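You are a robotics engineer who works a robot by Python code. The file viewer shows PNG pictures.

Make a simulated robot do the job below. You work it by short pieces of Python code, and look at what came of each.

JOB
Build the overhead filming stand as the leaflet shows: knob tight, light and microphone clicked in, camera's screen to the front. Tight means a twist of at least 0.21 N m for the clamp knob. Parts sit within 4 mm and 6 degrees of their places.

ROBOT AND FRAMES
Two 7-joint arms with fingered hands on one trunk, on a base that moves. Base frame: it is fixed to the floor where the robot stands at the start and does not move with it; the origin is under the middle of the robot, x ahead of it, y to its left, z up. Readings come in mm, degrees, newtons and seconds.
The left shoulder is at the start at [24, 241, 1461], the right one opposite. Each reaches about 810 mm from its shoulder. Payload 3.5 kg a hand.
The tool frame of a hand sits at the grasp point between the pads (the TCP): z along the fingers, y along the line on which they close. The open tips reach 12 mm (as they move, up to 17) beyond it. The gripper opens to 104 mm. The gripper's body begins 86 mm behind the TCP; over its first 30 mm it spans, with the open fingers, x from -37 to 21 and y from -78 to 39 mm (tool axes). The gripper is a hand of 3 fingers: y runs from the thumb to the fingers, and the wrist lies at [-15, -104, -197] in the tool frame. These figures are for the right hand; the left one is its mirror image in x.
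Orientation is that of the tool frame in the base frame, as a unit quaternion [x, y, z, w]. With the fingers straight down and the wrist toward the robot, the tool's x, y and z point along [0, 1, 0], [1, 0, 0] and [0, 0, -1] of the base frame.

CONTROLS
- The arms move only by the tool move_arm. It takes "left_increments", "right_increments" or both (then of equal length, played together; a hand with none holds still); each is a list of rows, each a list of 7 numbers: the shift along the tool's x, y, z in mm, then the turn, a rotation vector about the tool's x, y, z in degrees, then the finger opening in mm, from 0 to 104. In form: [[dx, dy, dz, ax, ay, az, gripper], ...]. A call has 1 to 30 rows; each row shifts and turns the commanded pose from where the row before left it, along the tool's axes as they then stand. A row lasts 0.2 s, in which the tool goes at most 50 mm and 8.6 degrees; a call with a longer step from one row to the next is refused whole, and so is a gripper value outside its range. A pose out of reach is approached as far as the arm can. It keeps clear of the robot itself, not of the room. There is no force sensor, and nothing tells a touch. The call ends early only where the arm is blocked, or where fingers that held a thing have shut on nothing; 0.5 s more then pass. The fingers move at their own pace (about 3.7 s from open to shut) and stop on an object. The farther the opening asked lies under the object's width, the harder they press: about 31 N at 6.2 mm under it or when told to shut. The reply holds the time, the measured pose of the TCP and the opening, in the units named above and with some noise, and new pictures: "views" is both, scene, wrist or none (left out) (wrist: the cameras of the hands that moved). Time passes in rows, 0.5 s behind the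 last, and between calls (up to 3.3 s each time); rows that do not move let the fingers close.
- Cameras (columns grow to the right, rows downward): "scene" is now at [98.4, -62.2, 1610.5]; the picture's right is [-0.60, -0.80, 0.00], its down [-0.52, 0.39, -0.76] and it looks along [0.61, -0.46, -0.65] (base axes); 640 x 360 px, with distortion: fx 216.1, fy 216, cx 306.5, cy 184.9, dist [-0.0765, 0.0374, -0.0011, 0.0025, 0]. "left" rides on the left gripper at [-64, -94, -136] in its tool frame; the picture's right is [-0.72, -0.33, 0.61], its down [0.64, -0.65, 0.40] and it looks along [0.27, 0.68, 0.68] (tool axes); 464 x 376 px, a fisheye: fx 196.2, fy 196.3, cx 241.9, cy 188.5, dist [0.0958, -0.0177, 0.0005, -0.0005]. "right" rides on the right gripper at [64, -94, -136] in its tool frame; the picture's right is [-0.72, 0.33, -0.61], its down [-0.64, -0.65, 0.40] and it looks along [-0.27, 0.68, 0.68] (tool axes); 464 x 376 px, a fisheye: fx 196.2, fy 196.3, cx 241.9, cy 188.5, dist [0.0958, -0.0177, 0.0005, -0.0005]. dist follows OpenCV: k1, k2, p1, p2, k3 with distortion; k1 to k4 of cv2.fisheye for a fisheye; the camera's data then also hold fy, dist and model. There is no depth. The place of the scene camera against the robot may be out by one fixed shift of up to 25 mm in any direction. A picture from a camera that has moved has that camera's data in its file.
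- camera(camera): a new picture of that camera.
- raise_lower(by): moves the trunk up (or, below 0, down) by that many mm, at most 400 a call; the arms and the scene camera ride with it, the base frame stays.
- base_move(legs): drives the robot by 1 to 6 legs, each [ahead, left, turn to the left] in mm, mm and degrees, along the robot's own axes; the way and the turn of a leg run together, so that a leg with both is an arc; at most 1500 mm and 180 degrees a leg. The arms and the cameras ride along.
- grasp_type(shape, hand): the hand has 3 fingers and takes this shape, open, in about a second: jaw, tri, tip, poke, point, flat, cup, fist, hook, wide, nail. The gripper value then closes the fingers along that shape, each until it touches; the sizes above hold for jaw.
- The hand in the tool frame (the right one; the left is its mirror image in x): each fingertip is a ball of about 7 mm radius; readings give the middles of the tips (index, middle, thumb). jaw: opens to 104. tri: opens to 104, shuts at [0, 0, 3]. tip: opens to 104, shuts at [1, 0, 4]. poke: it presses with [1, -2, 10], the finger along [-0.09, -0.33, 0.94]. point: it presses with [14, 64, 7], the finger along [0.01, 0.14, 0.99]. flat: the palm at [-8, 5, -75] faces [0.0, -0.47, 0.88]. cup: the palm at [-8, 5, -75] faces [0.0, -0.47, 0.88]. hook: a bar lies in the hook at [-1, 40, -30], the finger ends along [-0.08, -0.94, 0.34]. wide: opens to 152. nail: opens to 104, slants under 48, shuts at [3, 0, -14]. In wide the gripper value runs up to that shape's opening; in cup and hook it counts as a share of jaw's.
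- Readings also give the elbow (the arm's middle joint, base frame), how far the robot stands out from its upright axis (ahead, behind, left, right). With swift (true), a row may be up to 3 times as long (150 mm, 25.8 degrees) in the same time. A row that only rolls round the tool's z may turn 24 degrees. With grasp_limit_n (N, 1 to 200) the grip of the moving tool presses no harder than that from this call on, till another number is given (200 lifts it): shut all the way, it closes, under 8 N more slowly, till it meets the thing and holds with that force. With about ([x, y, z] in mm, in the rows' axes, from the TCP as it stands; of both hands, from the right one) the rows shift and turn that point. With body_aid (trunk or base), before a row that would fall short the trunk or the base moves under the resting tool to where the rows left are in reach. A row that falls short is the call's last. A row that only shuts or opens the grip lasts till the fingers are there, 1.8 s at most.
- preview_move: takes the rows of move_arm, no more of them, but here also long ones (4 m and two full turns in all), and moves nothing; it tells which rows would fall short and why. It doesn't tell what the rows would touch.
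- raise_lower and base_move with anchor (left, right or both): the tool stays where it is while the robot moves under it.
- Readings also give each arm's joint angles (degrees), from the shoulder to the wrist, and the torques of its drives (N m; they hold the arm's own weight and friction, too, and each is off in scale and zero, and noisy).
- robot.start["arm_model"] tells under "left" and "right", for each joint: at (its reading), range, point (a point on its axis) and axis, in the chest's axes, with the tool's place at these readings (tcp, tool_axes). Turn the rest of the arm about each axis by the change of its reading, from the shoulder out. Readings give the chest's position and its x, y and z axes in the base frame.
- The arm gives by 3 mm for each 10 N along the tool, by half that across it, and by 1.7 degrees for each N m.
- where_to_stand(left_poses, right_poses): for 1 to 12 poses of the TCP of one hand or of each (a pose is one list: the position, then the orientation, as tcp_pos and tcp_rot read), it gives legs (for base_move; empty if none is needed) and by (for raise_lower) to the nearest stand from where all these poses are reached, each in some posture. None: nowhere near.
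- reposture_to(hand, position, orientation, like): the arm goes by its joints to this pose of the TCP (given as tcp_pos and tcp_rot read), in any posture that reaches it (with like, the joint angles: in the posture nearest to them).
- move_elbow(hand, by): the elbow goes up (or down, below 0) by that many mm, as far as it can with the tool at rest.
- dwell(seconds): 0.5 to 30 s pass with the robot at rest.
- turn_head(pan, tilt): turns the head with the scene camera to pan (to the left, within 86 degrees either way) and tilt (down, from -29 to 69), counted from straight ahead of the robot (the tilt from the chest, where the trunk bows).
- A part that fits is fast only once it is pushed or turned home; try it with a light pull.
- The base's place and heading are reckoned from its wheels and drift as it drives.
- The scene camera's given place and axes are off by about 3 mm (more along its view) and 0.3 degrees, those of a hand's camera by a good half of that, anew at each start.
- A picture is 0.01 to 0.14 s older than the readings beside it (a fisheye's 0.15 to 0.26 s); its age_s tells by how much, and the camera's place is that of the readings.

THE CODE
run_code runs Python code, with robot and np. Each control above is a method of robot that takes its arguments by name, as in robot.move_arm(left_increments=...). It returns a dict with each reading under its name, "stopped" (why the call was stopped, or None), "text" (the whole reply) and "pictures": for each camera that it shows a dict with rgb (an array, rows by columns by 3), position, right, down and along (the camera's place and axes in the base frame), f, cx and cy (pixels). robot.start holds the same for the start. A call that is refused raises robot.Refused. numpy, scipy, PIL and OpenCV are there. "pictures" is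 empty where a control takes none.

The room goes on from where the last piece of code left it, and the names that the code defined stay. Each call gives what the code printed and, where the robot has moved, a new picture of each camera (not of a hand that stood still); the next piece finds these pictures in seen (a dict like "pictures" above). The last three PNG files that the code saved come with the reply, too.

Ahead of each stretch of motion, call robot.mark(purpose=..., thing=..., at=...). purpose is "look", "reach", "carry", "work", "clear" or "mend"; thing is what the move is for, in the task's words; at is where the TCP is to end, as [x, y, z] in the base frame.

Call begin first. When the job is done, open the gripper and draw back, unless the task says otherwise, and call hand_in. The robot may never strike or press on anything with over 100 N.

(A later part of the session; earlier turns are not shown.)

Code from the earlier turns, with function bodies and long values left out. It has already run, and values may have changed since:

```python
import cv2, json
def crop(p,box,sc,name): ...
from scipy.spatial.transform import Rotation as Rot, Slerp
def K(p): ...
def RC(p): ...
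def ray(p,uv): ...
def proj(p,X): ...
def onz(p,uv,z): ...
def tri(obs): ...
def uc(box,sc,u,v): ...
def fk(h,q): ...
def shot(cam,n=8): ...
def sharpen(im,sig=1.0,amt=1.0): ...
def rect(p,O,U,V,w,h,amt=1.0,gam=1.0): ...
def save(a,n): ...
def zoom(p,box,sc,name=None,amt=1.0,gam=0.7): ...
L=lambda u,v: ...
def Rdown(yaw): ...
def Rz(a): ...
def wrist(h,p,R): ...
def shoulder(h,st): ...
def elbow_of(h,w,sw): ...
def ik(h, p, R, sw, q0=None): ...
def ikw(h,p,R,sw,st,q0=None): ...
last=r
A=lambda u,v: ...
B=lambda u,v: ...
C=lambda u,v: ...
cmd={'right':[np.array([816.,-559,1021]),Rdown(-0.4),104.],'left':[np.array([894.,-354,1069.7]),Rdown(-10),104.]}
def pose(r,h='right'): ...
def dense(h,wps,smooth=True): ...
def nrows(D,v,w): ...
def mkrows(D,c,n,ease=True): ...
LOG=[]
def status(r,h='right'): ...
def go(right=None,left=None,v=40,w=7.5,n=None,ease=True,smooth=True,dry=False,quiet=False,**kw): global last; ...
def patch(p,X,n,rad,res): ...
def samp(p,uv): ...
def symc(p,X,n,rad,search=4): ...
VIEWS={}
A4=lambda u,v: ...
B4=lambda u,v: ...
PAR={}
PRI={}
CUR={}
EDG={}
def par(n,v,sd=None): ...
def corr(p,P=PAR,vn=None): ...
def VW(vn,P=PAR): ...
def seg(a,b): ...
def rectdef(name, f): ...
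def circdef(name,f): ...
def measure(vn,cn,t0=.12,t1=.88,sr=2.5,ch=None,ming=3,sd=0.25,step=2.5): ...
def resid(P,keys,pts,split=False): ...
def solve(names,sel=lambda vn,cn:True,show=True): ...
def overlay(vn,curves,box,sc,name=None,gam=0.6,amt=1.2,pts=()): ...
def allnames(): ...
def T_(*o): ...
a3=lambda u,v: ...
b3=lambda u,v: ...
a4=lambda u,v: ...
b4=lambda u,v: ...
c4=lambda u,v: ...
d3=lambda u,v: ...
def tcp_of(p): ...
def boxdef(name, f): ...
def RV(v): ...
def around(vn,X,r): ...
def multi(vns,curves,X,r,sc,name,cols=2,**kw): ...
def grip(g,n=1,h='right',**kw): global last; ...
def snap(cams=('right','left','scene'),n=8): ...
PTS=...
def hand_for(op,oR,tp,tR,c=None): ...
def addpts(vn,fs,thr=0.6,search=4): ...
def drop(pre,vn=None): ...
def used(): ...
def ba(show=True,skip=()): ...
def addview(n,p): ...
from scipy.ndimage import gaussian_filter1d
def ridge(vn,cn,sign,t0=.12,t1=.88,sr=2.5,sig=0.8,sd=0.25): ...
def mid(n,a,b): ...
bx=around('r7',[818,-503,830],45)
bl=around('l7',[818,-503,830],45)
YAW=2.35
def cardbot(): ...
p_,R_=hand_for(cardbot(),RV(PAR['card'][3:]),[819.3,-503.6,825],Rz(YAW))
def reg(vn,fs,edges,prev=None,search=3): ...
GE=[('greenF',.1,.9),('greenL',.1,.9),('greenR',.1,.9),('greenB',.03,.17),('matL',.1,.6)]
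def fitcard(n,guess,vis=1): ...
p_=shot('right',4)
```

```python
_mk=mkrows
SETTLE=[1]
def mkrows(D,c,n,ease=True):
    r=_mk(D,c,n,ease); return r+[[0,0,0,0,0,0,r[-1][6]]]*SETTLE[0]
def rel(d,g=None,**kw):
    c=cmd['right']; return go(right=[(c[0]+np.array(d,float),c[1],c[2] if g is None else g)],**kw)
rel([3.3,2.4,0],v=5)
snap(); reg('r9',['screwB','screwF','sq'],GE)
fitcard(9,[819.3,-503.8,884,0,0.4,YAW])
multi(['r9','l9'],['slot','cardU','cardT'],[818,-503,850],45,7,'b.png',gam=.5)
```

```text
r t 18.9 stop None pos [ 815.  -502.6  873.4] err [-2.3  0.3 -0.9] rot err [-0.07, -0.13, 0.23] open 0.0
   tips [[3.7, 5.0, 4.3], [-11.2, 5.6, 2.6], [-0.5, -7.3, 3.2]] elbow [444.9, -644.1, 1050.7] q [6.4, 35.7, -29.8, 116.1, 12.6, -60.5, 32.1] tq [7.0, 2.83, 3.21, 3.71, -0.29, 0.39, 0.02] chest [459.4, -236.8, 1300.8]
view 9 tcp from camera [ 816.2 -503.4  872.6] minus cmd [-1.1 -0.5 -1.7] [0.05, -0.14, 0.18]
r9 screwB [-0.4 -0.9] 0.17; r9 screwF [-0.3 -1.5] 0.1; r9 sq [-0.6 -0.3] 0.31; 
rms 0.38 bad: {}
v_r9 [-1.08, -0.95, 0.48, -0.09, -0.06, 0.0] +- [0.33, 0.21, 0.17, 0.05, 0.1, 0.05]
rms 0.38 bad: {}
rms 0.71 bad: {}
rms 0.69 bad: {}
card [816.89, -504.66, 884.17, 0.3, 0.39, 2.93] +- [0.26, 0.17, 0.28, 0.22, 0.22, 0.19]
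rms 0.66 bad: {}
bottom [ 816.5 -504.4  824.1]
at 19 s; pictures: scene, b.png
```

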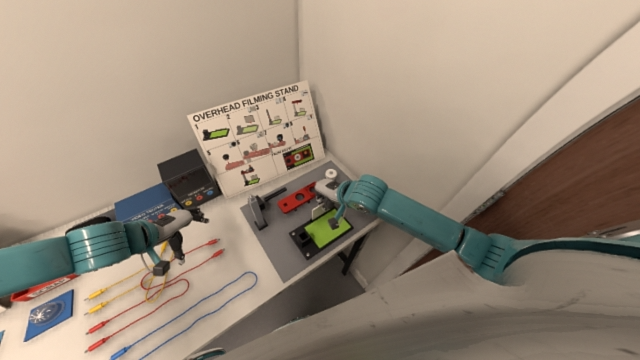

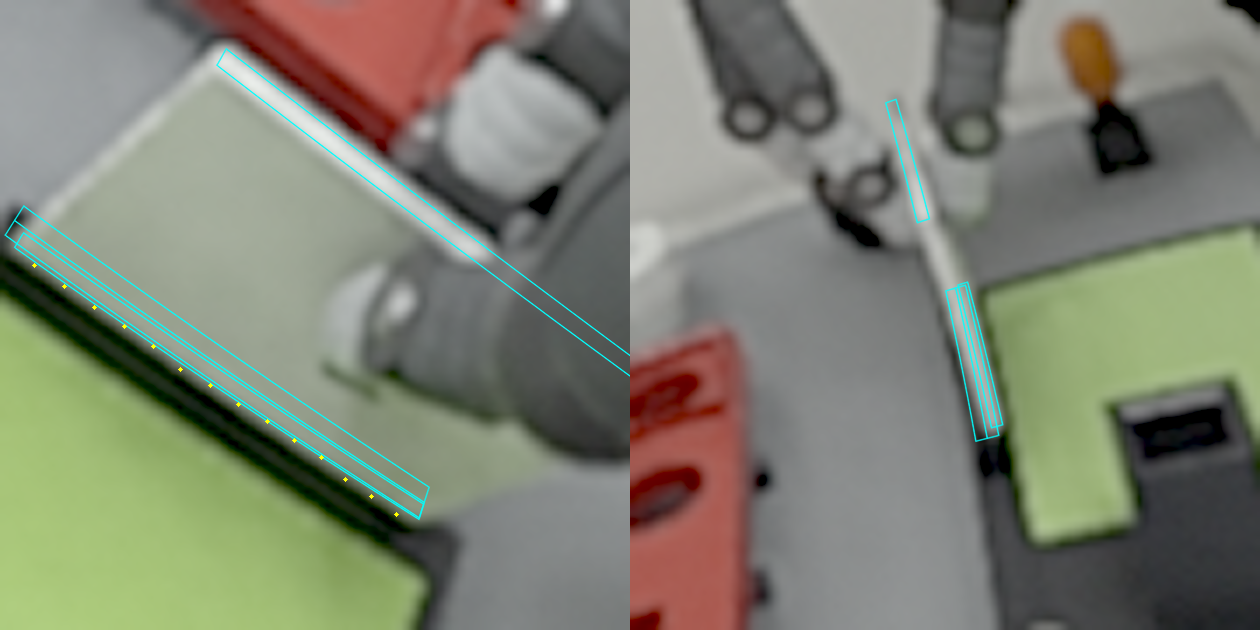

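```python
def wait(t=0.5):
    global last
    last=robot.dwell(seconds=t); status(last)
wait(); snap(); reg('r10',['screwB','screwF','sq'],GE)
fitcard(10,[818,-504,884,0,0.4,YAW])
multi(['r10','l10'],['slot','cardU','cardT'],[818,-503,850],45,7,'b.png',gam=.5)
```

```text
r t 19.4 stop None pos [ 816.1 -502.1  872.5] err [-1.2  0.8 -1.8] rot err [-0.07, -0.13, 0.23] open 0.0
   tips [[3.7, 5.0, 4.3], [-11.2, 5.6, 2.6], [-0.5, -7.3, 3.2]] elbow [445.5, -646.7, 1046.1] q [6.5, 35.5, -29.9, 116.0, 12.5, -60.5, 32.1] tq [6.96, 2.67, 3.26, 3.55, -0.4, 0.41, 0.04] chest [459.3, -236.9, 1300.8]
view 10 tcp from camera [ 817.6 -503.4  873.2] minus cmd [ 0.3 -0.5 -1.1] [0.01, -0.12, 0.12]
r10 screwB [ 0.1 -0.8] 0.18; r10 screwF [ 0.1 -1.5] 0.09; r10 sq [ 0.1 -0.4] 0.25; 
rms 0.36 bad: {}
v_r10 [-1.19, -0.53, -0.11, -0.05, -0.05, 0.01] +- [0.32, 0.21, 0.17, 0.05, 0.09, 0.05]
rms 0.36 bad: {}
rms 0.6 bad: {}
rms 0.59 bad: {}
card [818.55, -504.31, 883.58, 0.4, 0.74, 2.78] +- [0.25, 0.17, 0.27, 0.21, 0.22, 0.18]
rms 0.59 bad: {}
bottom [ 817.8 -503.9  823.5]
at 19 s; pictures: scene, b.png
```

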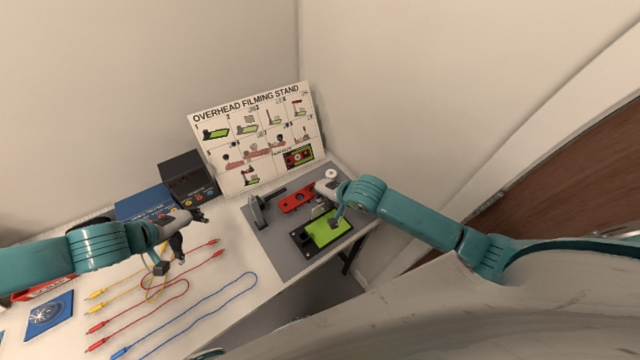

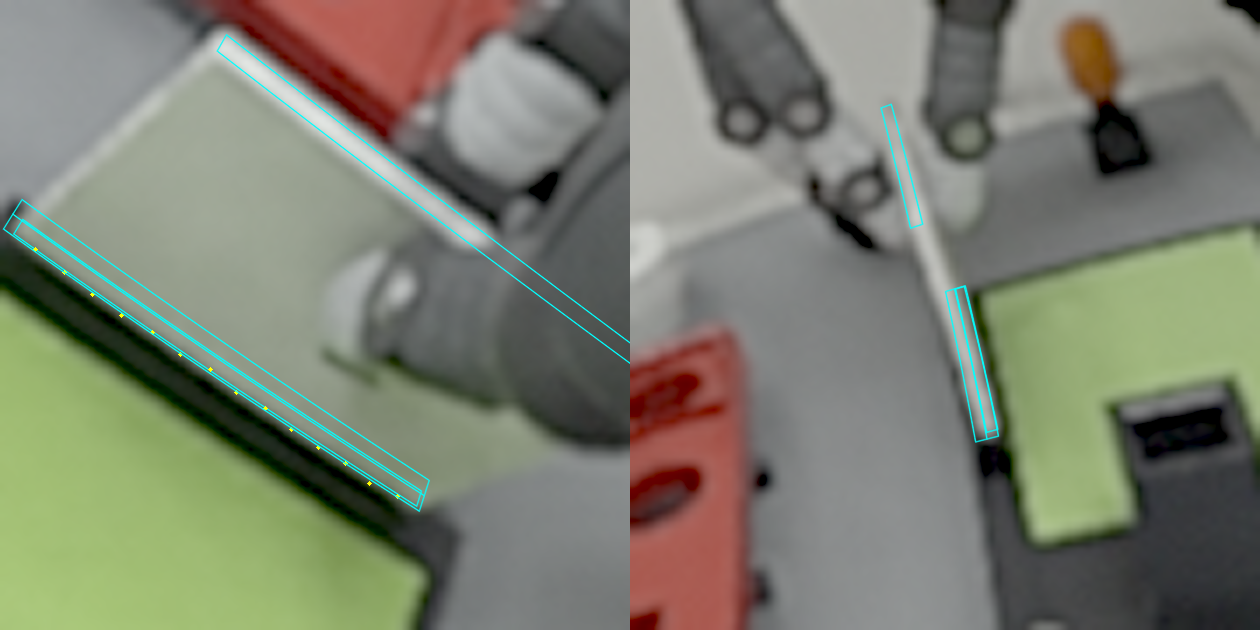

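```python
SETTLE[0]=0
c=cmd['right']
go(right=[(c[0]+[1.7,.3,0],c[1],0),(c[0]+[1.6,.3,-3],c[1],0),(c[0]+[1.3,.4,-10],c[1],0)],v=2.2,ease=False)
wait(); snap(); reg('r11',['screwB','screwF','sq'],GE)
fitcard(11,[819.5,-504,873.8,0,0.4,YAW],vis=.8)
multi(['r11','l11'],['slot','cardT'],[818,-503,845],45,7,'b.png',gam=.5)
```

```text
r t 20.8 stop None pos [ 819.6 -504.1  868.5] err [ 1.  -1.6  4.2] rot err [-0.07, -0.29, 0.23] open 0.0
   tips [[3.7, 5.0, 4.3], [-11.2, 5.6, 2.6], [-0.5, -7.3, 3.2]] elbow [444.0, -641.2, 1048.8] q [6.5, 35.1, -30.1, 114.5, 12.0, -59.2, 31.9] tq [3.85, 1.05, 0.3, 2.94, 0.8, 0.46, 0.12] chest [458.9, -237.3, 1300.9]
r t 21.3 stop None pos [ 819.7 -504.   868.4] err [ 1.1 -1.5  4.1] rot err [-0.06, -0.29, 0.06] open 0.0
   tips [[3.7, 5.0, 4.3], [-11.2, 5.6, 2.6], [-0.5, -7.3, 3.2]] elbow [443.7, -642.9, 1045.0] q [6.5, 35.0, -30.1, 114.5, 12.0, -59.2, 31.9] tq [4.09, 1.38, 0.29, 3.19, 0.99, 0.42, 0.1] chest [458.9, -237.2, 1300.9]
view 11 tcp from camera [ 820.2 -505.   868.5] minus cmd [ 1.5 -2.5  4.3] [-0.21, -0.5, 0.11]
r11 screwB [ 0.9 -1. ] 0.15; r11 screwF [ 0.5 -0.7] 0.08; r11 sq [ 0.7 -0.8] 0.12; 
rms 0.35 bad: {}
v_r11 [-0.68, 0.09, -1.64, 0.06, 0.0, -0.04] +- [0.31, 0.2, 0.17, 0.05, 0.09, 0.04]
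rms 0.35 bad: {}
rms 1.2 bad: {('r11', 'cardCT'): -0.6}
rms 0.97 bad: {('r11', 'cardCT'): -0.3}
card [821.46, -506.48, 870.62, 4.27, 2.75, 3.24] +- [0.47, 0.19, 0.61, 0.4, 0.82, 0.26]
rms 0.82 bad: {}
bottom [ 818.5 -502.1  810.9]
at 21 s; pictures: scene, right, b.png
```

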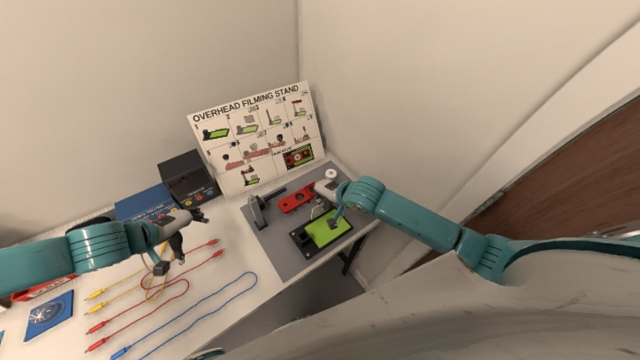

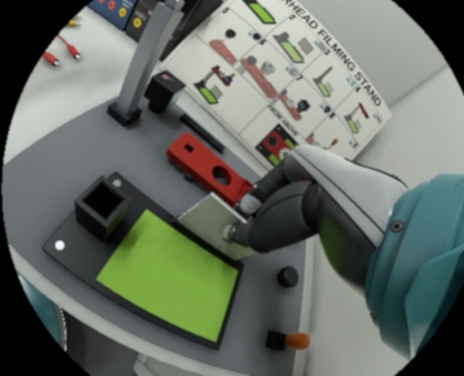

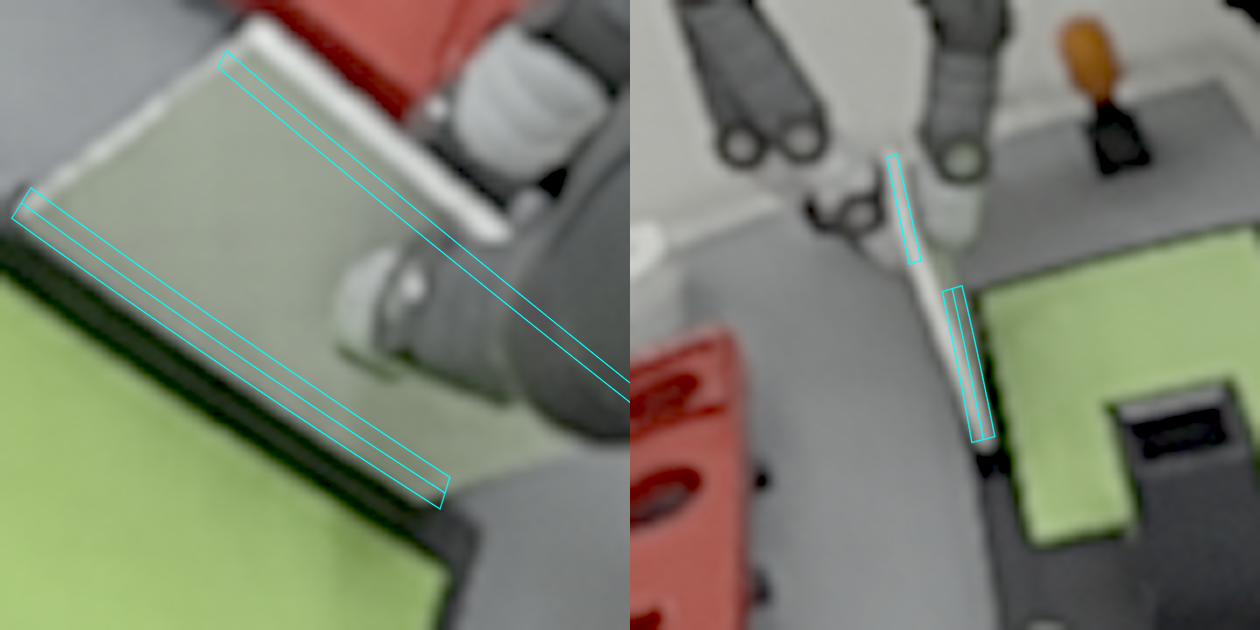

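```python
fitcard(11,[820.5,-506.5,879,3.5,0.4,YAW],vis=.9)
print(CUR['cardCL'](PAR,np.array([0,1.])),CUR['cardUR'](PAR,np.array([.5])),CUR['slotC'](PAR,np.array([0,1.])))
multi(['r11','l11'],['slot','cardT','cardU'],[818,-503,845],45,7,'b.png',gam=.5)
X=CUR['slotC'](PAR,np.array([0,1.]))
t=[]
for v in ['r7','r8','r10','r11']:
    t.append(np.vstack([rect(VW(v),x+np.array([12,12,0]),[0,-.08,0],[-.08,0,0],300,300,amt=1.2,gam=.42) for x in X]))
im=np.hstack(t)
for i in range(4):
    for j in range(2): cv2.drawMarker(im,(150+300*i,150+300*j),(0,255,255),0,12)
save(im,'a.png')
```

```text
rms 0.37 bad: {}
rms 0.35 bad: {}
card [821.05, -506.89, 879.0, 3.97, 1.66, 3.17] +- [0.43, 0.18, 0.52, 0.32, 0.66, 0.24]
rms 0.35 bad: {}
bottom [ 819.2 -502.8  819.2]
[[ 818.9 -467.1  881.8]
 [ 817.  -463.   822. ]] [[ 821.4 -542.6  816.4]] [[ 817.6 -462.4  822.8]
 [ 821.  -544.8  822.8]]
at 21 s; pictures: b.png, a.png
```

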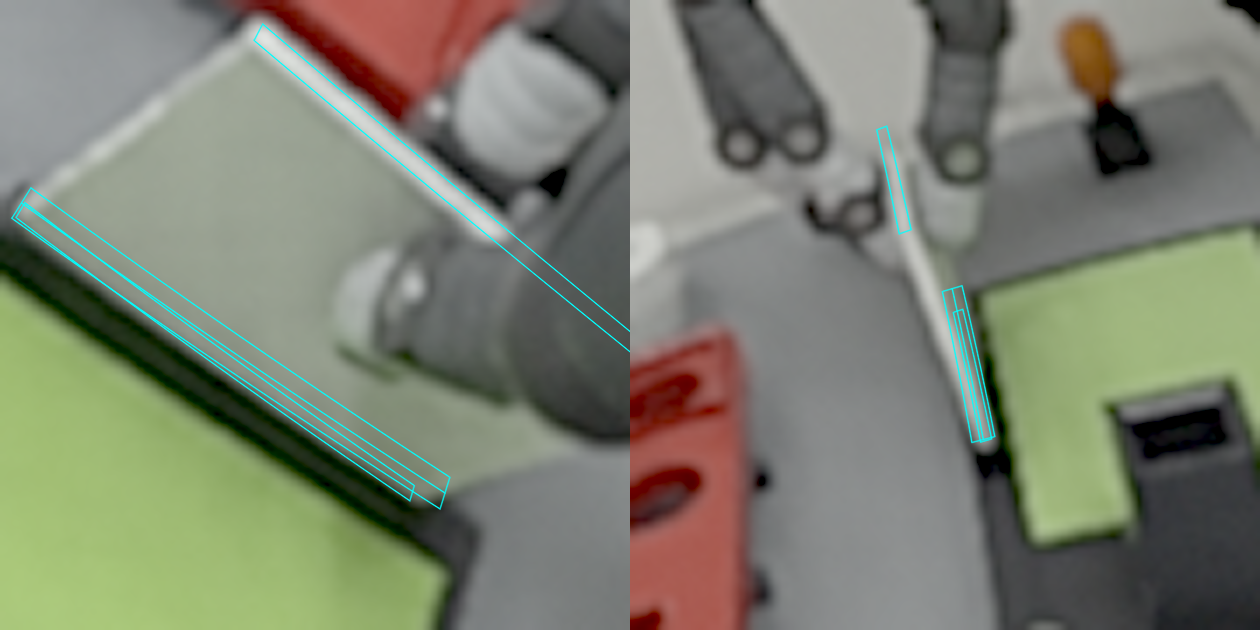

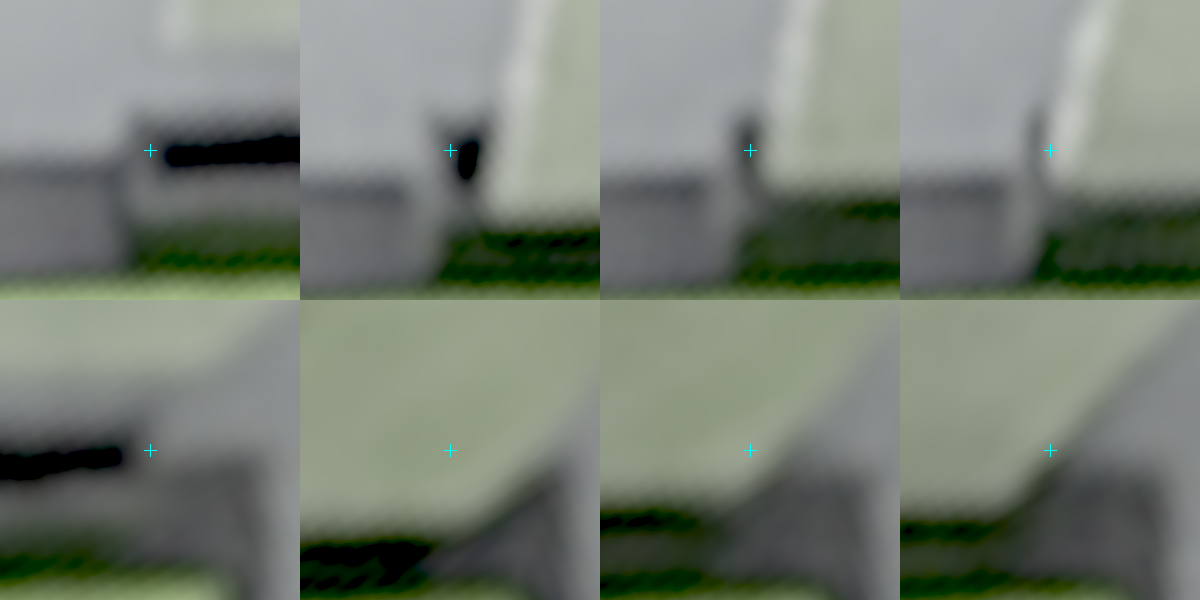

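```python
c=cmd['right']; ce=[c[0]+[1.5,-1.7,4.2],c[1],0]
oR=RV([3.97,1.0,2.8])
w2=hand_for(cardbot(),oR,[819.3,-505.2,818],Rz(YAW),ce); w3=hand_for(cardbot(),oR,[819.3,-504.6,812],Rz(YAW),ce)
robot.mark(purpose="mend",thing="backdrop card (corner caught on the slot's end)",at=w3[0].tolist())
go(right=[(ce[0]+[0,-.3,.5],c[1],0),(ce[0]+[0,-2.5,.7],c[1],0),(*w2,0),(*w3,0)],v=2.2,w=1.5,ease=False)
wait(); snap(); reg('r12',['screwB','screwF','sq'],GE)
fitcard(12,[819.5,-504.5,873,0,0,YAW],vis=.8)
multi(['r12','l12'],['slot','cardT'],[818,-503,845],45,7,'b.png',gam=.5)
```

```text
r t 23.6 stop None pos [ 819.6 -503.3  862. ] err [ 0.3 -0.7  0.7] rot err [0.01, -0.2, 0.11] open 0.0
   tips [[3.7, 5.0, 4.3], [-10.6, 5.5, 3.8], [-0.5, -7.3, 3.2]] elbow [441.7, -632.3, 1041.1] q [6.0, 33.1, -31.5, 114.3, 5.6, -60.4, 32.4] tq [5.56, 2.34, 2.4, 3.58, -0.08, 0.42, 0.04] chest [459.0, -237.0, 1300.9]
r t 24.1 stop None pos [ 819.4 -502.9  861.9] err [ 0.1 -0.3  0.6] rot err [0.33, -0.03, 0.29] open 0.0
   tips [[3.7, 5.0, 4.3], [-10.6, 5.5, 3.8], [-0.5, -7.3, 3.2]] elbow [441.7, -632.3, 1041.1] q [5.9, 33.1, -31.5, 114.3, 5.6, -60.4, 32.4] tq [5.57, 2.57, 2.42, 3.31, -0.08, 0.41, 0.03] chest [459.1, -236.9, 1300.9]
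view 12 tcp from camera [ 819.4 -502.6  860.8] minus cmd [ 0.1  0.  -0.4] [0.16, -0.05, 0.21]
r12 screwB [ 0.6 -0.2] 0.26; r12 screwF [-0.1  0.4] 0.11; r12 sq [-0.4  0.4] 0.17; 
rms 0.49 bad: {('r12', 'p_screwB'): [-0.6, 0.5]}
v_r12 [-0.17, 0.14, -0.16, 0.0, -0.13, -0.01] +- [0.3, 0.18, 0.18, 0.05, 0.1, 0.05]
rms 0.48 bad: {('r12', 'p_screwB'): [-0.6, 0.5]}
rms 0.36 bad: {}
rms 0.36 bad: {}
card [820.81, -503.19, 873.31, -0.04, 1.35, 3.06] +- [0.41, 0.2, 0.49, 0.35, 0.71, 0.24]
rms 0.34 bad: {}
bottom [ 819.4 -503.3  813.3]
at 24 s; pictures: scene, right, b.png
```

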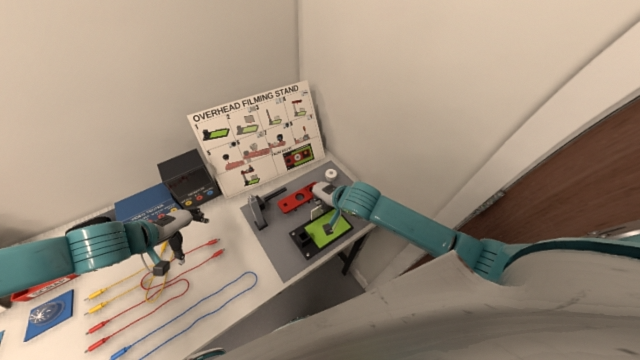

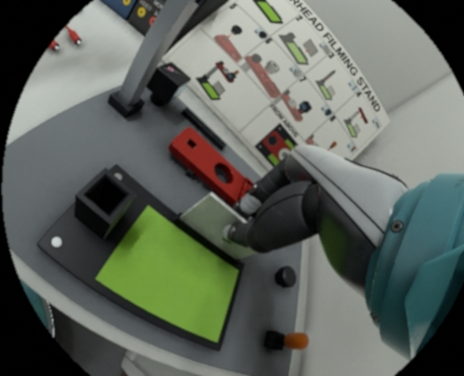

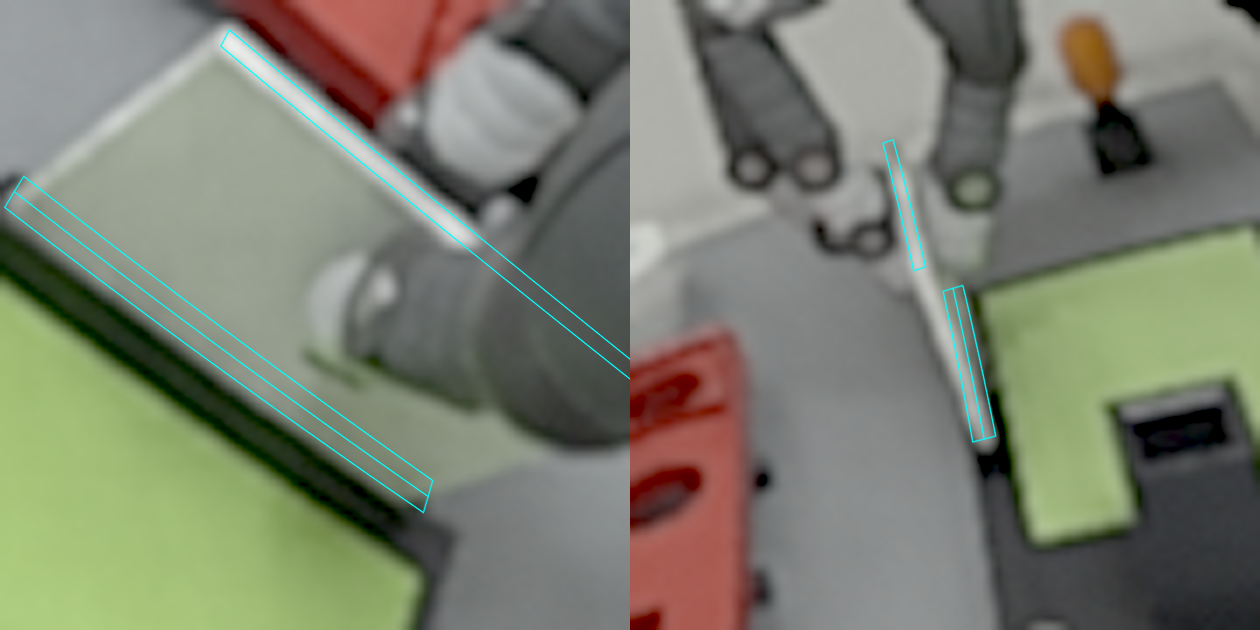

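```python
def jac(r,h='right'):
    q=np.array(r[h+'_joint angles']); p0,R0,_=fk(h,q); Rc=np.array(r['chest axes']).T; J=[]
    for i in range(7):
        dq=q.copy(); dq[i]+=.01; p1,R1,_=fk(h,dq)
        J.append(np.r_[Rc@(p1-p0)/1000,Rc@Rot.from_matrix(R1@np.linalg.inv(R0)).as_rotvec()]/np.radians(.01))
    return np.array(J)
def force(r,r0):
    dt=np.array(r['right_joint torques'])-np.array(r0['right_joint torques']); J=jac(r); w=1/np.array([.45,.35,.25,.25,.1,.07,.04])
    A_=np.vstack([J*w[:,None],np.diag([1/100]*3+[1/.3]*3)]); x=np.linalg.lstsq(A_,np.r_[-dt*w,np.zeros(6)],rcond=None)[0]
    print('   force on hand',x[:3],'torque',np.round(x[3:],2).tolist()); return x
free=LOG[-3][0]
force(LOG[-2][0],free); force(last,free)
robot.mark(purpose="work",thing="backdrop card (press home)",at=(cmd['right'][0]+[0,0,-3.5]).tolist())
rel([0,0.5,-3.5],v=2); wait(); force(last,free)
snap(); reg('r13',['screwF','sq'],GE)
fitcard(13,[820.5,-503.3,872,0,1,YAW],vis=.8)
```

```text
force on hand [ 0.3 -4.5  6.5] torque [-0.13, 0.23, -0.09]
   force on hand [ 0.6 -0.9  2.4] torque [-0.02, 0.26, -0.03]
r t 25.1 stop None pos [ 818.8 -503.1  861.2] err [-0.5 -1.   3.4] rot err [0.34, -0.2, 0.13] open 0.0
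   tips [[3.7, 5.0, 4.3], [-10.6, 5.5, 3.8], [-0.5, -7.3, 3.2]] elbow [443.9, -632.6, 1039.2] q [5.9, 33.0, -31.5, 114.0, 5.5, -59.9, 32.4] tq [4.17, 2.38, 1.1, 1.56, 0.14, -0.08, -0.05] chest [458.7, -236.7, 1300.9]
r t 25.6 stop None pos [ 818.8 -503.   861.3] err [-0.5 -0.9  3.5] rot err [0.34, -0.2, 0.13] open 0.0
   tips [[3.7, 5.0, 4.3], [-10.6, 5.5, 3.8], [-0.5, -7.3, 3.2]] elbow [443.9, -632.6, 1039.2] q [5.9, 33.0, -31.5, 114.0, 5.5, -59.9, 32.4] tq [3.86, 2.7, 1.23, 1.74, 0.17, -0.04, -0.02] chest [458.7, -236.6, 1300.9]
   force on hand [ 0.5 -1.3  7.3] torque [0.02, 0.28, -0.02]
view 13 tcp from camera [ 820.7 -502.7  860.9] minus cmd [ 1.4 -0.6  3.1] [0.27, -0.34, 0.26]
r13 screwF [ 0.3 -0.7] 0.1; r13 sq [ 0.2 -0.4] 0.15; 
rms 0.35 bad: {}
v_r13 [-0.72, 0.34, -0.94, -0.08, -0.06, -0.08] +- [0.29, 0.18, 0.18, 0.05, 0.1, 0.05]
rms 0.34 bad: {}
rms 0.38 bad: {}
rms 0.39 bad: {}
card [821.89, -503.55, 872.83, 0.5, 2.83, 3.09] +- [0.42, 0.19, 0.49, 0.34, 0.73, 0.25]
rms 0.39 bad: {}
bottom [ 818.9 -503.1  812.9]
at 26 s; pictures: scene
```

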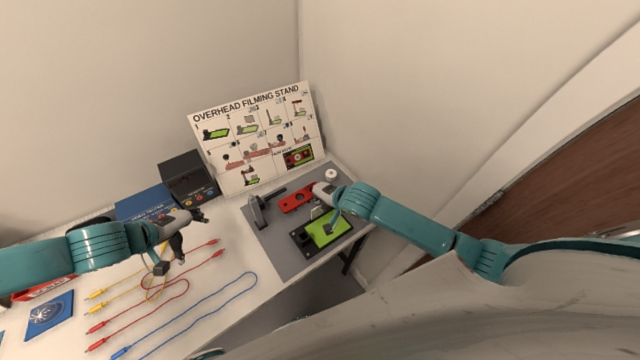

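```python
drop('card')
par('post',[897.3,-321.5,950.5,0,0,YAW],[5,5,5,1,1,3]); par('postd',[10,150,5,9.5,22.5],[.5,.5,.5,1,2])
boxdef('post',lambda P:(P['post'][:3],RV(P['post'][3:]),P['postd'][0],P['postd'][0],P['postd'][1]))
boxdef('pspig',lambda P:(P['post'][:3]+RV(P['post'][3:])@[0,0,P['postd'][3]],RV(P['post'][3:]),P['postd'][2],P['postd'][2],P['postd'][3]))
CUR['pstud']=lambda P,t:P['post'][:3]+np.c_[2.5*np.cos(t*6.283),2.5*np.sin(t*6.283),0*t+P['postd'][4]]@RV(P['post'][3:]).T
CUR['pstop']=lambda P,t:P['post'][:3]+np.c_[0*t,0*t,0*t+P['postd'][4]]@RV(P['post'][3:]).T
def sil(vn,name):
    # the two outline edges among the four upright edges
    p=VW(vn); es=[name+'V'+e for e in('FL','FR','BL','BR')]; uv=np.array([proj(p,CUR[e](PAR,np.array([.45,.55]))) for e in es])
    d=(uv[:,1]-uv[:,0]).mean(0); s_=uv.mean(1)@[-d[1],d[0]]; return [es[np.argmin(s_)],es[np.argmax(s_)]]
PTS+=[('r4','pstop',A4(222,117)[1],.5),('l4','pstop',B4(272,243)[1],.5)]
for it in range(2):
    for v in ['r3','r4','r5','r6','r8','l4','l3']:
        for e in sil(v,'post'): measure(v,e,.1,.8,sr=3 if v in('r4','r5','r6') else 2,ming=4,sd=.4)
    for v in ['r4','r6']:
        for e in 'FR': measure(v,'postT'+e,sr=3,ming=5,sd=.5)
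        measure(v,'postTL',.05,.3,sr=3,ming=3,sd=.5); measure(v,'postTB',.6,.95,sr=3,ming=3,sd=.5)
    solve(['post','postd'],lambda v,c:c.startswith('post') or c=='pstop')
multi(['r4','r5','l4','r8'],['post','pspig','pstud'],[897,-321,915],110,3,'a.png')
```

```text
post [897.02, -320.74, 951.95, 0.24, -0.05, 2.18] +- [0.06, 0.12, 0.37, 0.09, 0.06, 0.27]
postd [9.96, 150.0, 5.0, 9.5, 22.71] +- [0.03, 0.5, 0.5, 1.0, 0.32]
rms 0.76 bad: {('r5', 'postVFL'): -0.0, ('r8', 'postVBR'): 0.2, ('l3', 'postVBR'): 0.6, ('r4', 'postTB'): -0.3, ('r6', 'postTB'): 0.1, ('l4', 'pstop'): [-0.5, -1.4]}
post [897.02, -320.7, 951.87, 0.21, -0.06, 2.43] +- [0.06, 0.11, 0.28, 0.08, 0.05, 0.24]
postd [9.95, 150.0, 5.0, 9.5, 22.73] +- [0.03, 0.5, 0.5, 1.0, 0.3]
rms 0.8 bad: {('r4', 'postVFL'): -0.2, ('r8', 'postVBR'): 0.2, ('l3', 'postVBR'): 0.5, ('r4', 'postTR'): 0.1, ('r4', 'postTB'): -0.3, ('r6', 'postTB'): 0.3, ('r4', 'postTL'): 0.3, ('l4', 'pstop'): [-0.5, -1.4]}
at 26 s; pictures: a.png
```

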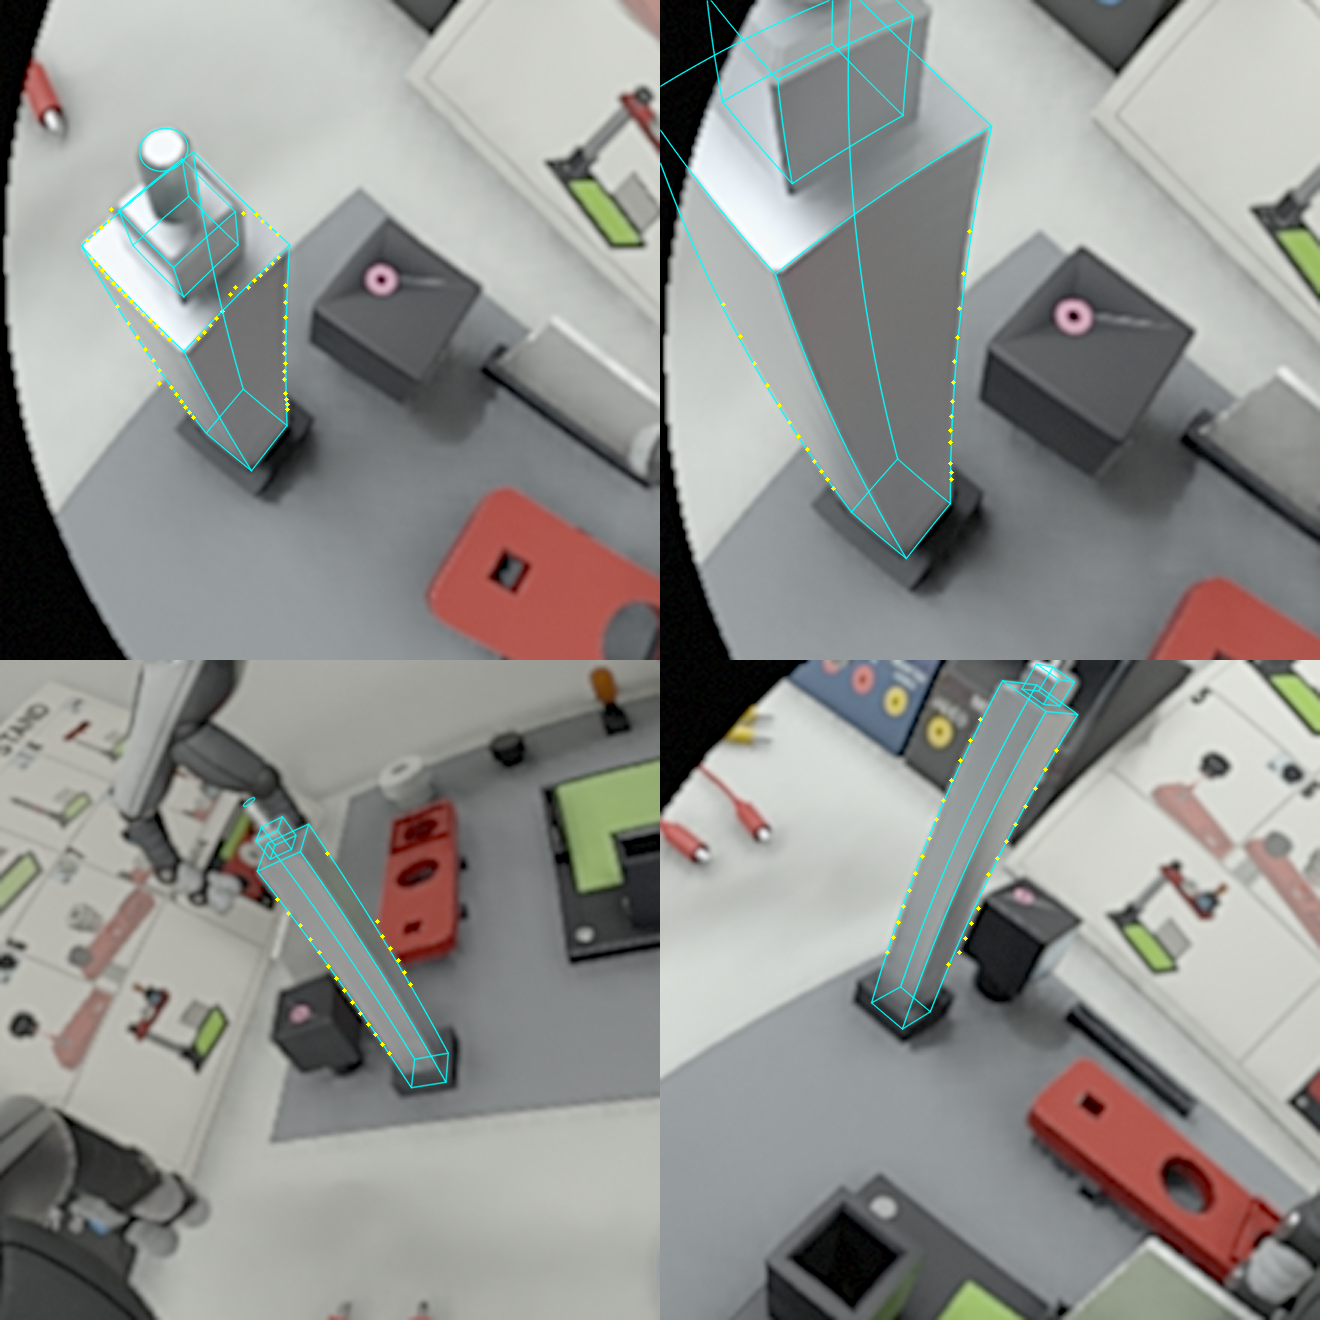

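```python
robot.mark(purpose="clear",thing="backdrop card",at=[820,-502,900])
c=cmd['right']
go(right=[(c[0]+[0,0,2.5],c[1],20)],n=1,quiet=True)
grip(20)
robot.mark(purpose="reach",thing="post",at=[896,-318.3,937])
c=cmd['right']
go(right=[(c[0]+[0,0,18],c[1],30),(c[0]+[0,5,42],c[1],42),([896,-385,940],Rdown(YAW),52),([896,-318.3,937],Rdown(YAW),52)],v=28)
wait(); snap()
reg('r14',['screwB','pink','sq'],[('matL',.3,.95)])
multi(['r14','l14','s14'],['post'],[897,-321,935],45,7,'a.png')
```

```text
r t 26.9 stop None pos [ 819.2 -502.2  860.6] err [-0.1 -0.1  0.3] rot err [0.17, -0.04, 0.12] open 19.1
   tips [[5.7, 16.7, 4.0], [-11.3, 17.0, 3.8], [0.3, -17.9, 2.7]] elbow [443.9, -632.6, 1039.2] q [5.8, 32.9, -31.6, 114.1, 5.4, -60.1, 32.4] tq [6.6, 2.66, 3.13, 3.79, -0.39, 0.45, 0.01] chest [459.2, -236.9, 1300.8]
r t 29.6 stop None pos [ 894.5 -317.7  937.4] err [-1.5  0.6  0.4] rot err [-0.16, -0.33, 0.08] open 51.7
   tips [[5.6, 32.5, 3.8], [-11.2, 31.9, 4.0], [-0.2, -33.7, 3.6]] elbow [594.8, -519.3, 1043.6] q [32.7, 6.1, -48.8, 100.5, 3.1, -85.4, 38.8] tq [9.96, -2.1, 2.87, 3.71, -0.35, 0.45, 0.01] chest [459.3, -236.9, 1300.4]
r t 30.1 stop None pos [ 894.6 -317.9  937.5] err [-1.4  0.4  0.5] rot err [-0.08, -0.24, 0.08] open 51.7
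   tips [[5.6, 32.5, 3.8], [-11.2, 31.9, 4.0], [-0.2, -33.7, 3.6]] elbow [595.1, -515.7, 1045.9] q [32.7, 6.1, -48.7, 100.6, 3.2, -85.4, 38.7] tq [9.89, -2.06, 2.57, 3.73, -0.42, 0.41, 0.05] chest [459.3, -236.9, 1300.4]
view 14 tcp from camera [ 895.6 -317.9  937.5] minus cmd [-0.4  0.4  0.5] [-0.17, -0.29, 0.03]
r14 screwB [0.1 0.3] 0.07; skip r14 pink 1.45; skip r14 sq 1.22; 
rms 0.21 bad: {}
v_r14 [0.3, 0.25, -0.0, 0.02, -0.03, -0.09] +- [0.66, 0.61, 0.72, 0.13, 0.13, 0.08]
rms 0.21 bad: {}
at 30 s; pictures: scene, right, a.png
```

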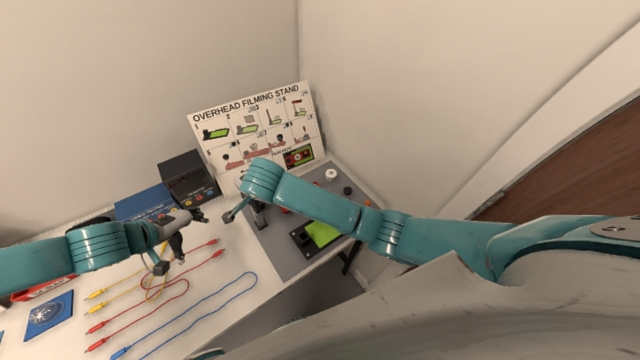

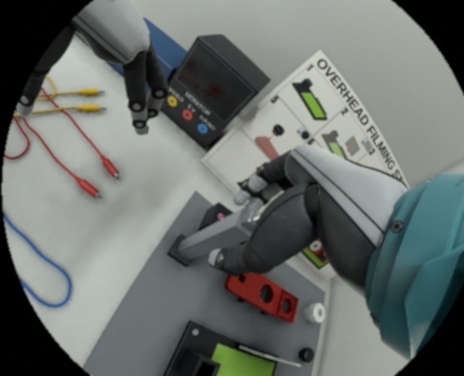

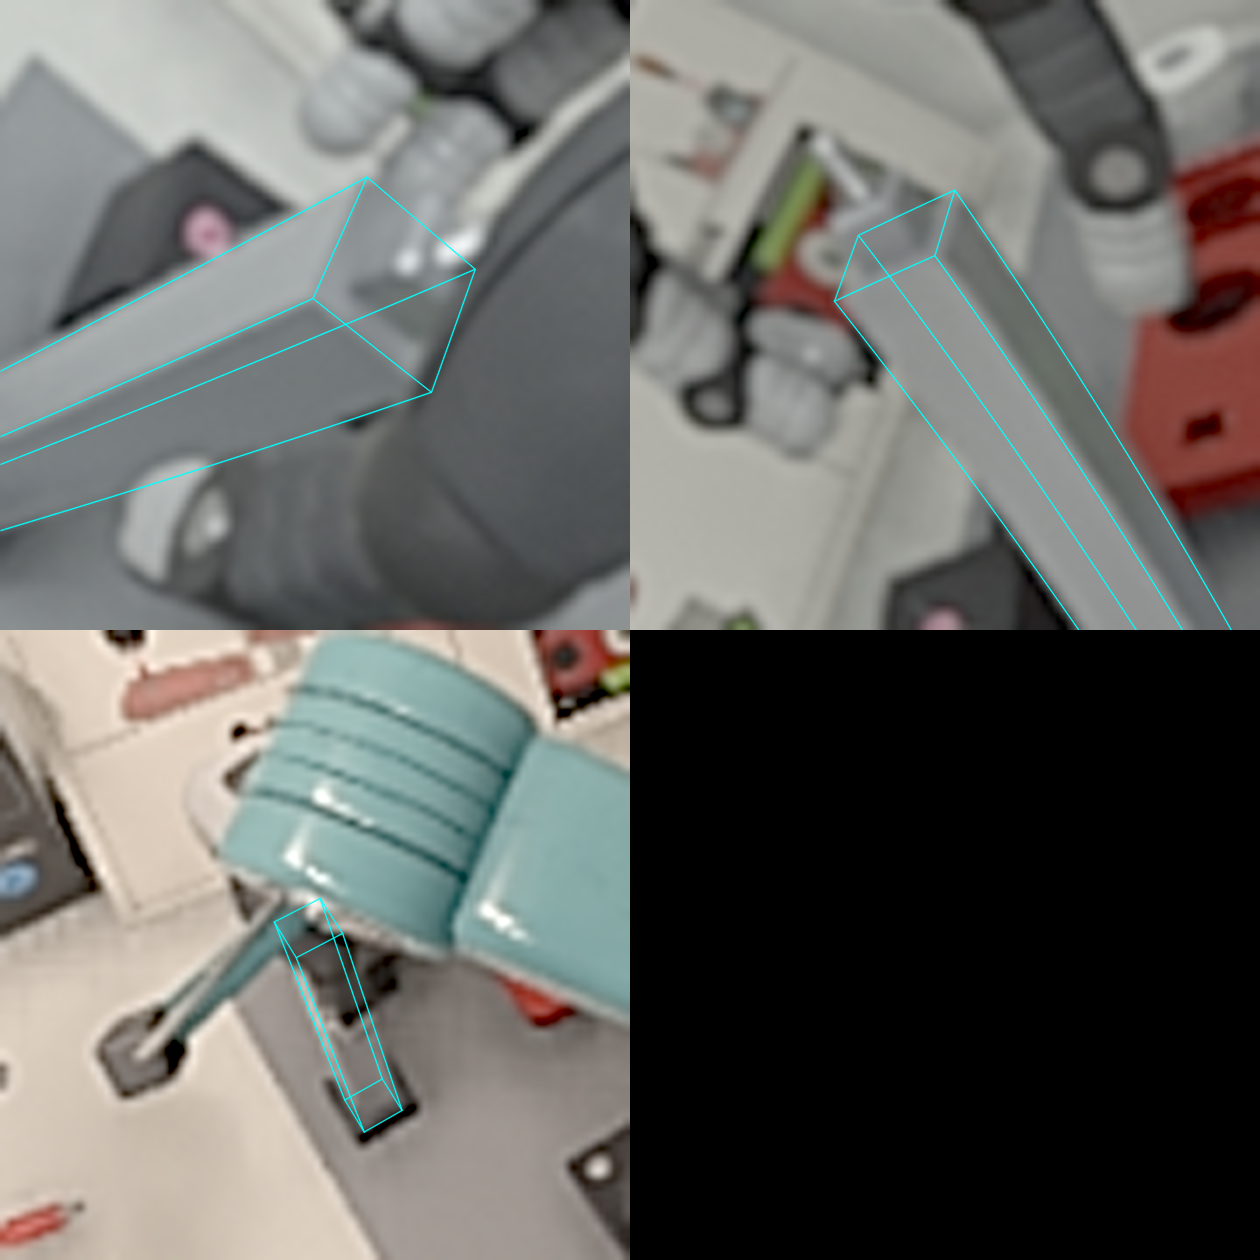

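```python
bx=around('r14',[897,-321,935],45); bl=around('l14',[897,-321,935],45)
print('index',T_(('r14',uc(bx,7,341,115)),('l14',uc(bl,7,795-630,414))))
print('thumb',T_(('r14',uc(bx,7,178,528)),('l14',uc(bl,7,1142-630,270))))
print('thumb joint disc',T_(('r14',uc(bx,7,205,520)),('l14',uc(bl,7,1116-630,171))))
print([cmd['right'][0]+cmd['right'][1]@np.array(t) for t in last['right_fingertips']])
```

```text
index (array([ 928. , -310. ,  934.5]), [[0.1, -0.2], [0.2, 0.0]])
thumb (array([ 861.2, -317.5,  933.1]), [[-0.3, 0.6], [-0.5, 0.1]])
thumb joint disc (array([ 853.9, -310.6,  954.2]), [[-0.3, 0.7], [-0.6, 0.1]])
[array([ 928.2, -311.4,  933.2]), array([ 928.3, -328.2,  933. ]), array([ 862.3, -319.9,  933.4])]
at 30 s; pictures: none, as the robot has not moved
```

```python
rel([0.5,-1.3,0],g=30,n=3,ease=False,quiet=True,grasp_limit_n=20)
grip(0); wait(); snap()
multi(['r15','l15'],['post'],[897,-321,915],65,5,'a.png')
```

```text
r t 33.6 stop None pos [ 894.2 -320.   936.3] err [-2.3 -0.4 -0.7] rot err [-0.08, -0.24, 0.08] open 14.7
   tips [[5.0, 14.9, 3.8], [-10.7, 15.1, 3.7], [0.2, -14.3, 2.7]] elbow [595.1, -519.2, 1045.3] q [32.7, 6.3, -48.6, 100.6, 3.3, -85.3, 38.6] tq [10.19, -2.26, 2.5, 3.78, -0.42, 0.47, 0.06] chest [459.4, -236.9, 1300.4]
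r t 34.1 stop None pos [ 894.2 -320.1  936.4] err [-2.3 -0.5 -0.6] rot err [-0.16, -0.33, 0.08] open 14.1
   tips [[6.0, 15.0, 3.5], [-9.2, 14.9, 3.9], [0.2, -14.3, 2.7]] elbow [595.1, -519.2, 1045.3] q [32.7, 6.3, -48.6, 100.6, 3.3, -85.3, 38.6] tq [10.25, -2.75, 2.52, 3.84, -0.39, 0.43, 0.02] chest [459.3, -236.9, 1300.4]
view 15 tcp from camera [ 896.2 -318.6  937.4] minus cmd [-0.3  1.   0.4] [-0.24, -0.28, -0.0]
at 34 s; pictures: scene, right, a.png
```

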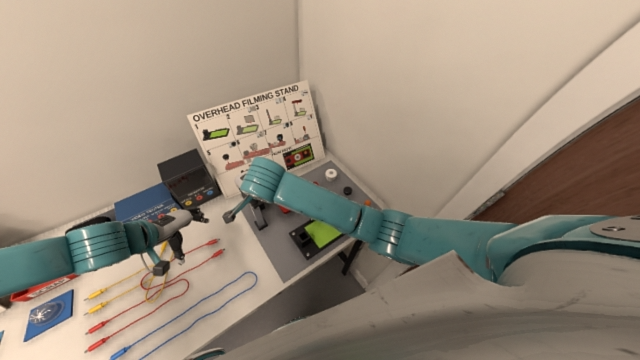

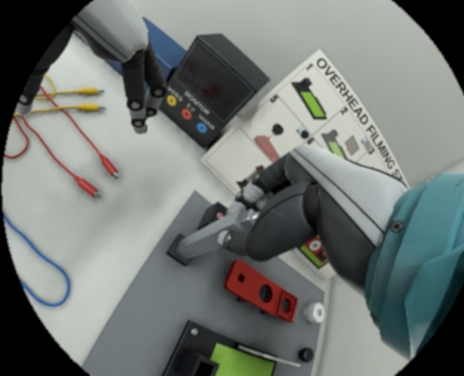

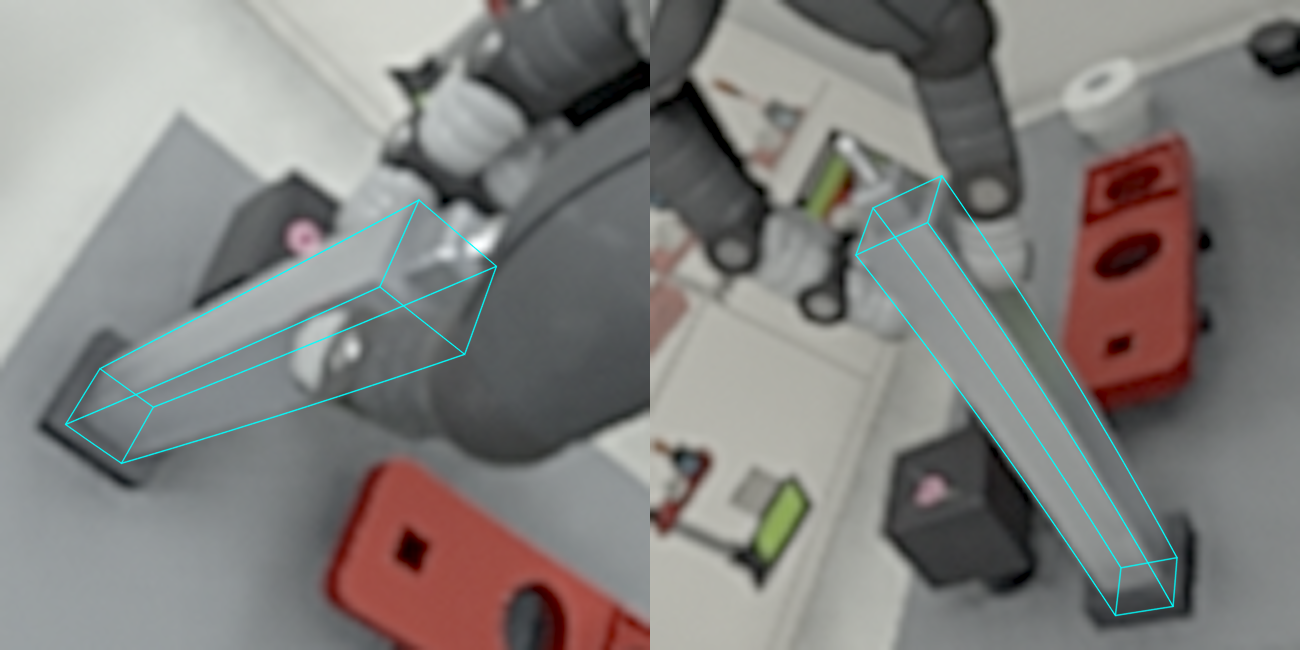

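```python
robot.mark(purpose="carry",thing="post",at=[770,-404.5,947])
c=cmd['right']; d=np.array([770.4-897,-405.5+320.7,60])
go(right=[(c[0]+[0,0,22],c[1],0),(c[0]+[-15,-10,52],c[1],0),(c[0]+d*[.7,.7,1.08],c[1],0),(c[0]+d,c[1],0)],v=22)
wait(); snap(); free=last
reg('r16',['screwB','screwF','pink'],[('greenF',.1,.9),('greenR',.1,.6),('matL',.1,.9),('matF',.1,.9)])
drop('post'); drop('pstop'); PRI['postd']=(PAR['postd'].copy(),np.array([.03,.5,.1,.1,.1]))
par('post',[770.4,-405.5,1011.9,0,0,YAW],[5,5,1,5,5,5])
multi(['r16','l16','s16'],['post','sock'],[770,-405,900],65,5,'a.png')
```

```text
r t 36.6 stop None pos [ 768.8 -405.4  996.1] err [-1.1 -1.  -0.9] rot err [-0.07, -0.41, 0.08] open 13.7
   tips [[6.0, 15.0, 3.5], [-11.3, 14.4, 4.0], [0.2, -14.3, 2.7]] elbow [532.5, -629.5, 1054.1] q [25.6, 29.7, -46.6, 139.2, 13.0, -100.9, 46.5] tq [8.34, 0.42, 3.15, 2.95, -0.66, 0.52, 0.0] chest [460.0, -237.7, 1301.8]
r t 37.1 stop None pos [ 769.2 -405.4  995.6] err [-0.7 -1.  -1.4] rot err [-0.08, -0.24, 0.08] open 13.7
   tips [[6.0, 15.0, 3.5], [-11.3, 14.4, 4.0], [0.2, -14.3, 2.7]] elbow [531.3, -627.0, 1055.3] q [25.7, 29.7, -46.6, 139.0, 13.1, -100.9, 46.5] tq [8.38, 0.51, 3.34, 3.07, -0.66, 0.46, 0.03] chest [459.9, -237.7, 1301.8]
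view 16 tcp from camera [ 771.5 -404.6  995.6] minus cmd [ 1.6 -0.2 -1.4] [-0.22, -0.21, 0.04]
r16 screwB [-0.2 -0.8] 0.2; r16 screwF [ 0.1 -0.9] 0.13; r16 pink [-0.1 -0.1] 0.16; 
rms 0.47 bad: {}
v_r16 [-1.28, -0.84, 0.49, 0.09, 0.02, -0.04] +- [0.62, 0.62, 0.41, 0.09, 0.11, 0.04]
rms 0.48 bad: {}
at 37 s; pictures: scene, right, a.png
```

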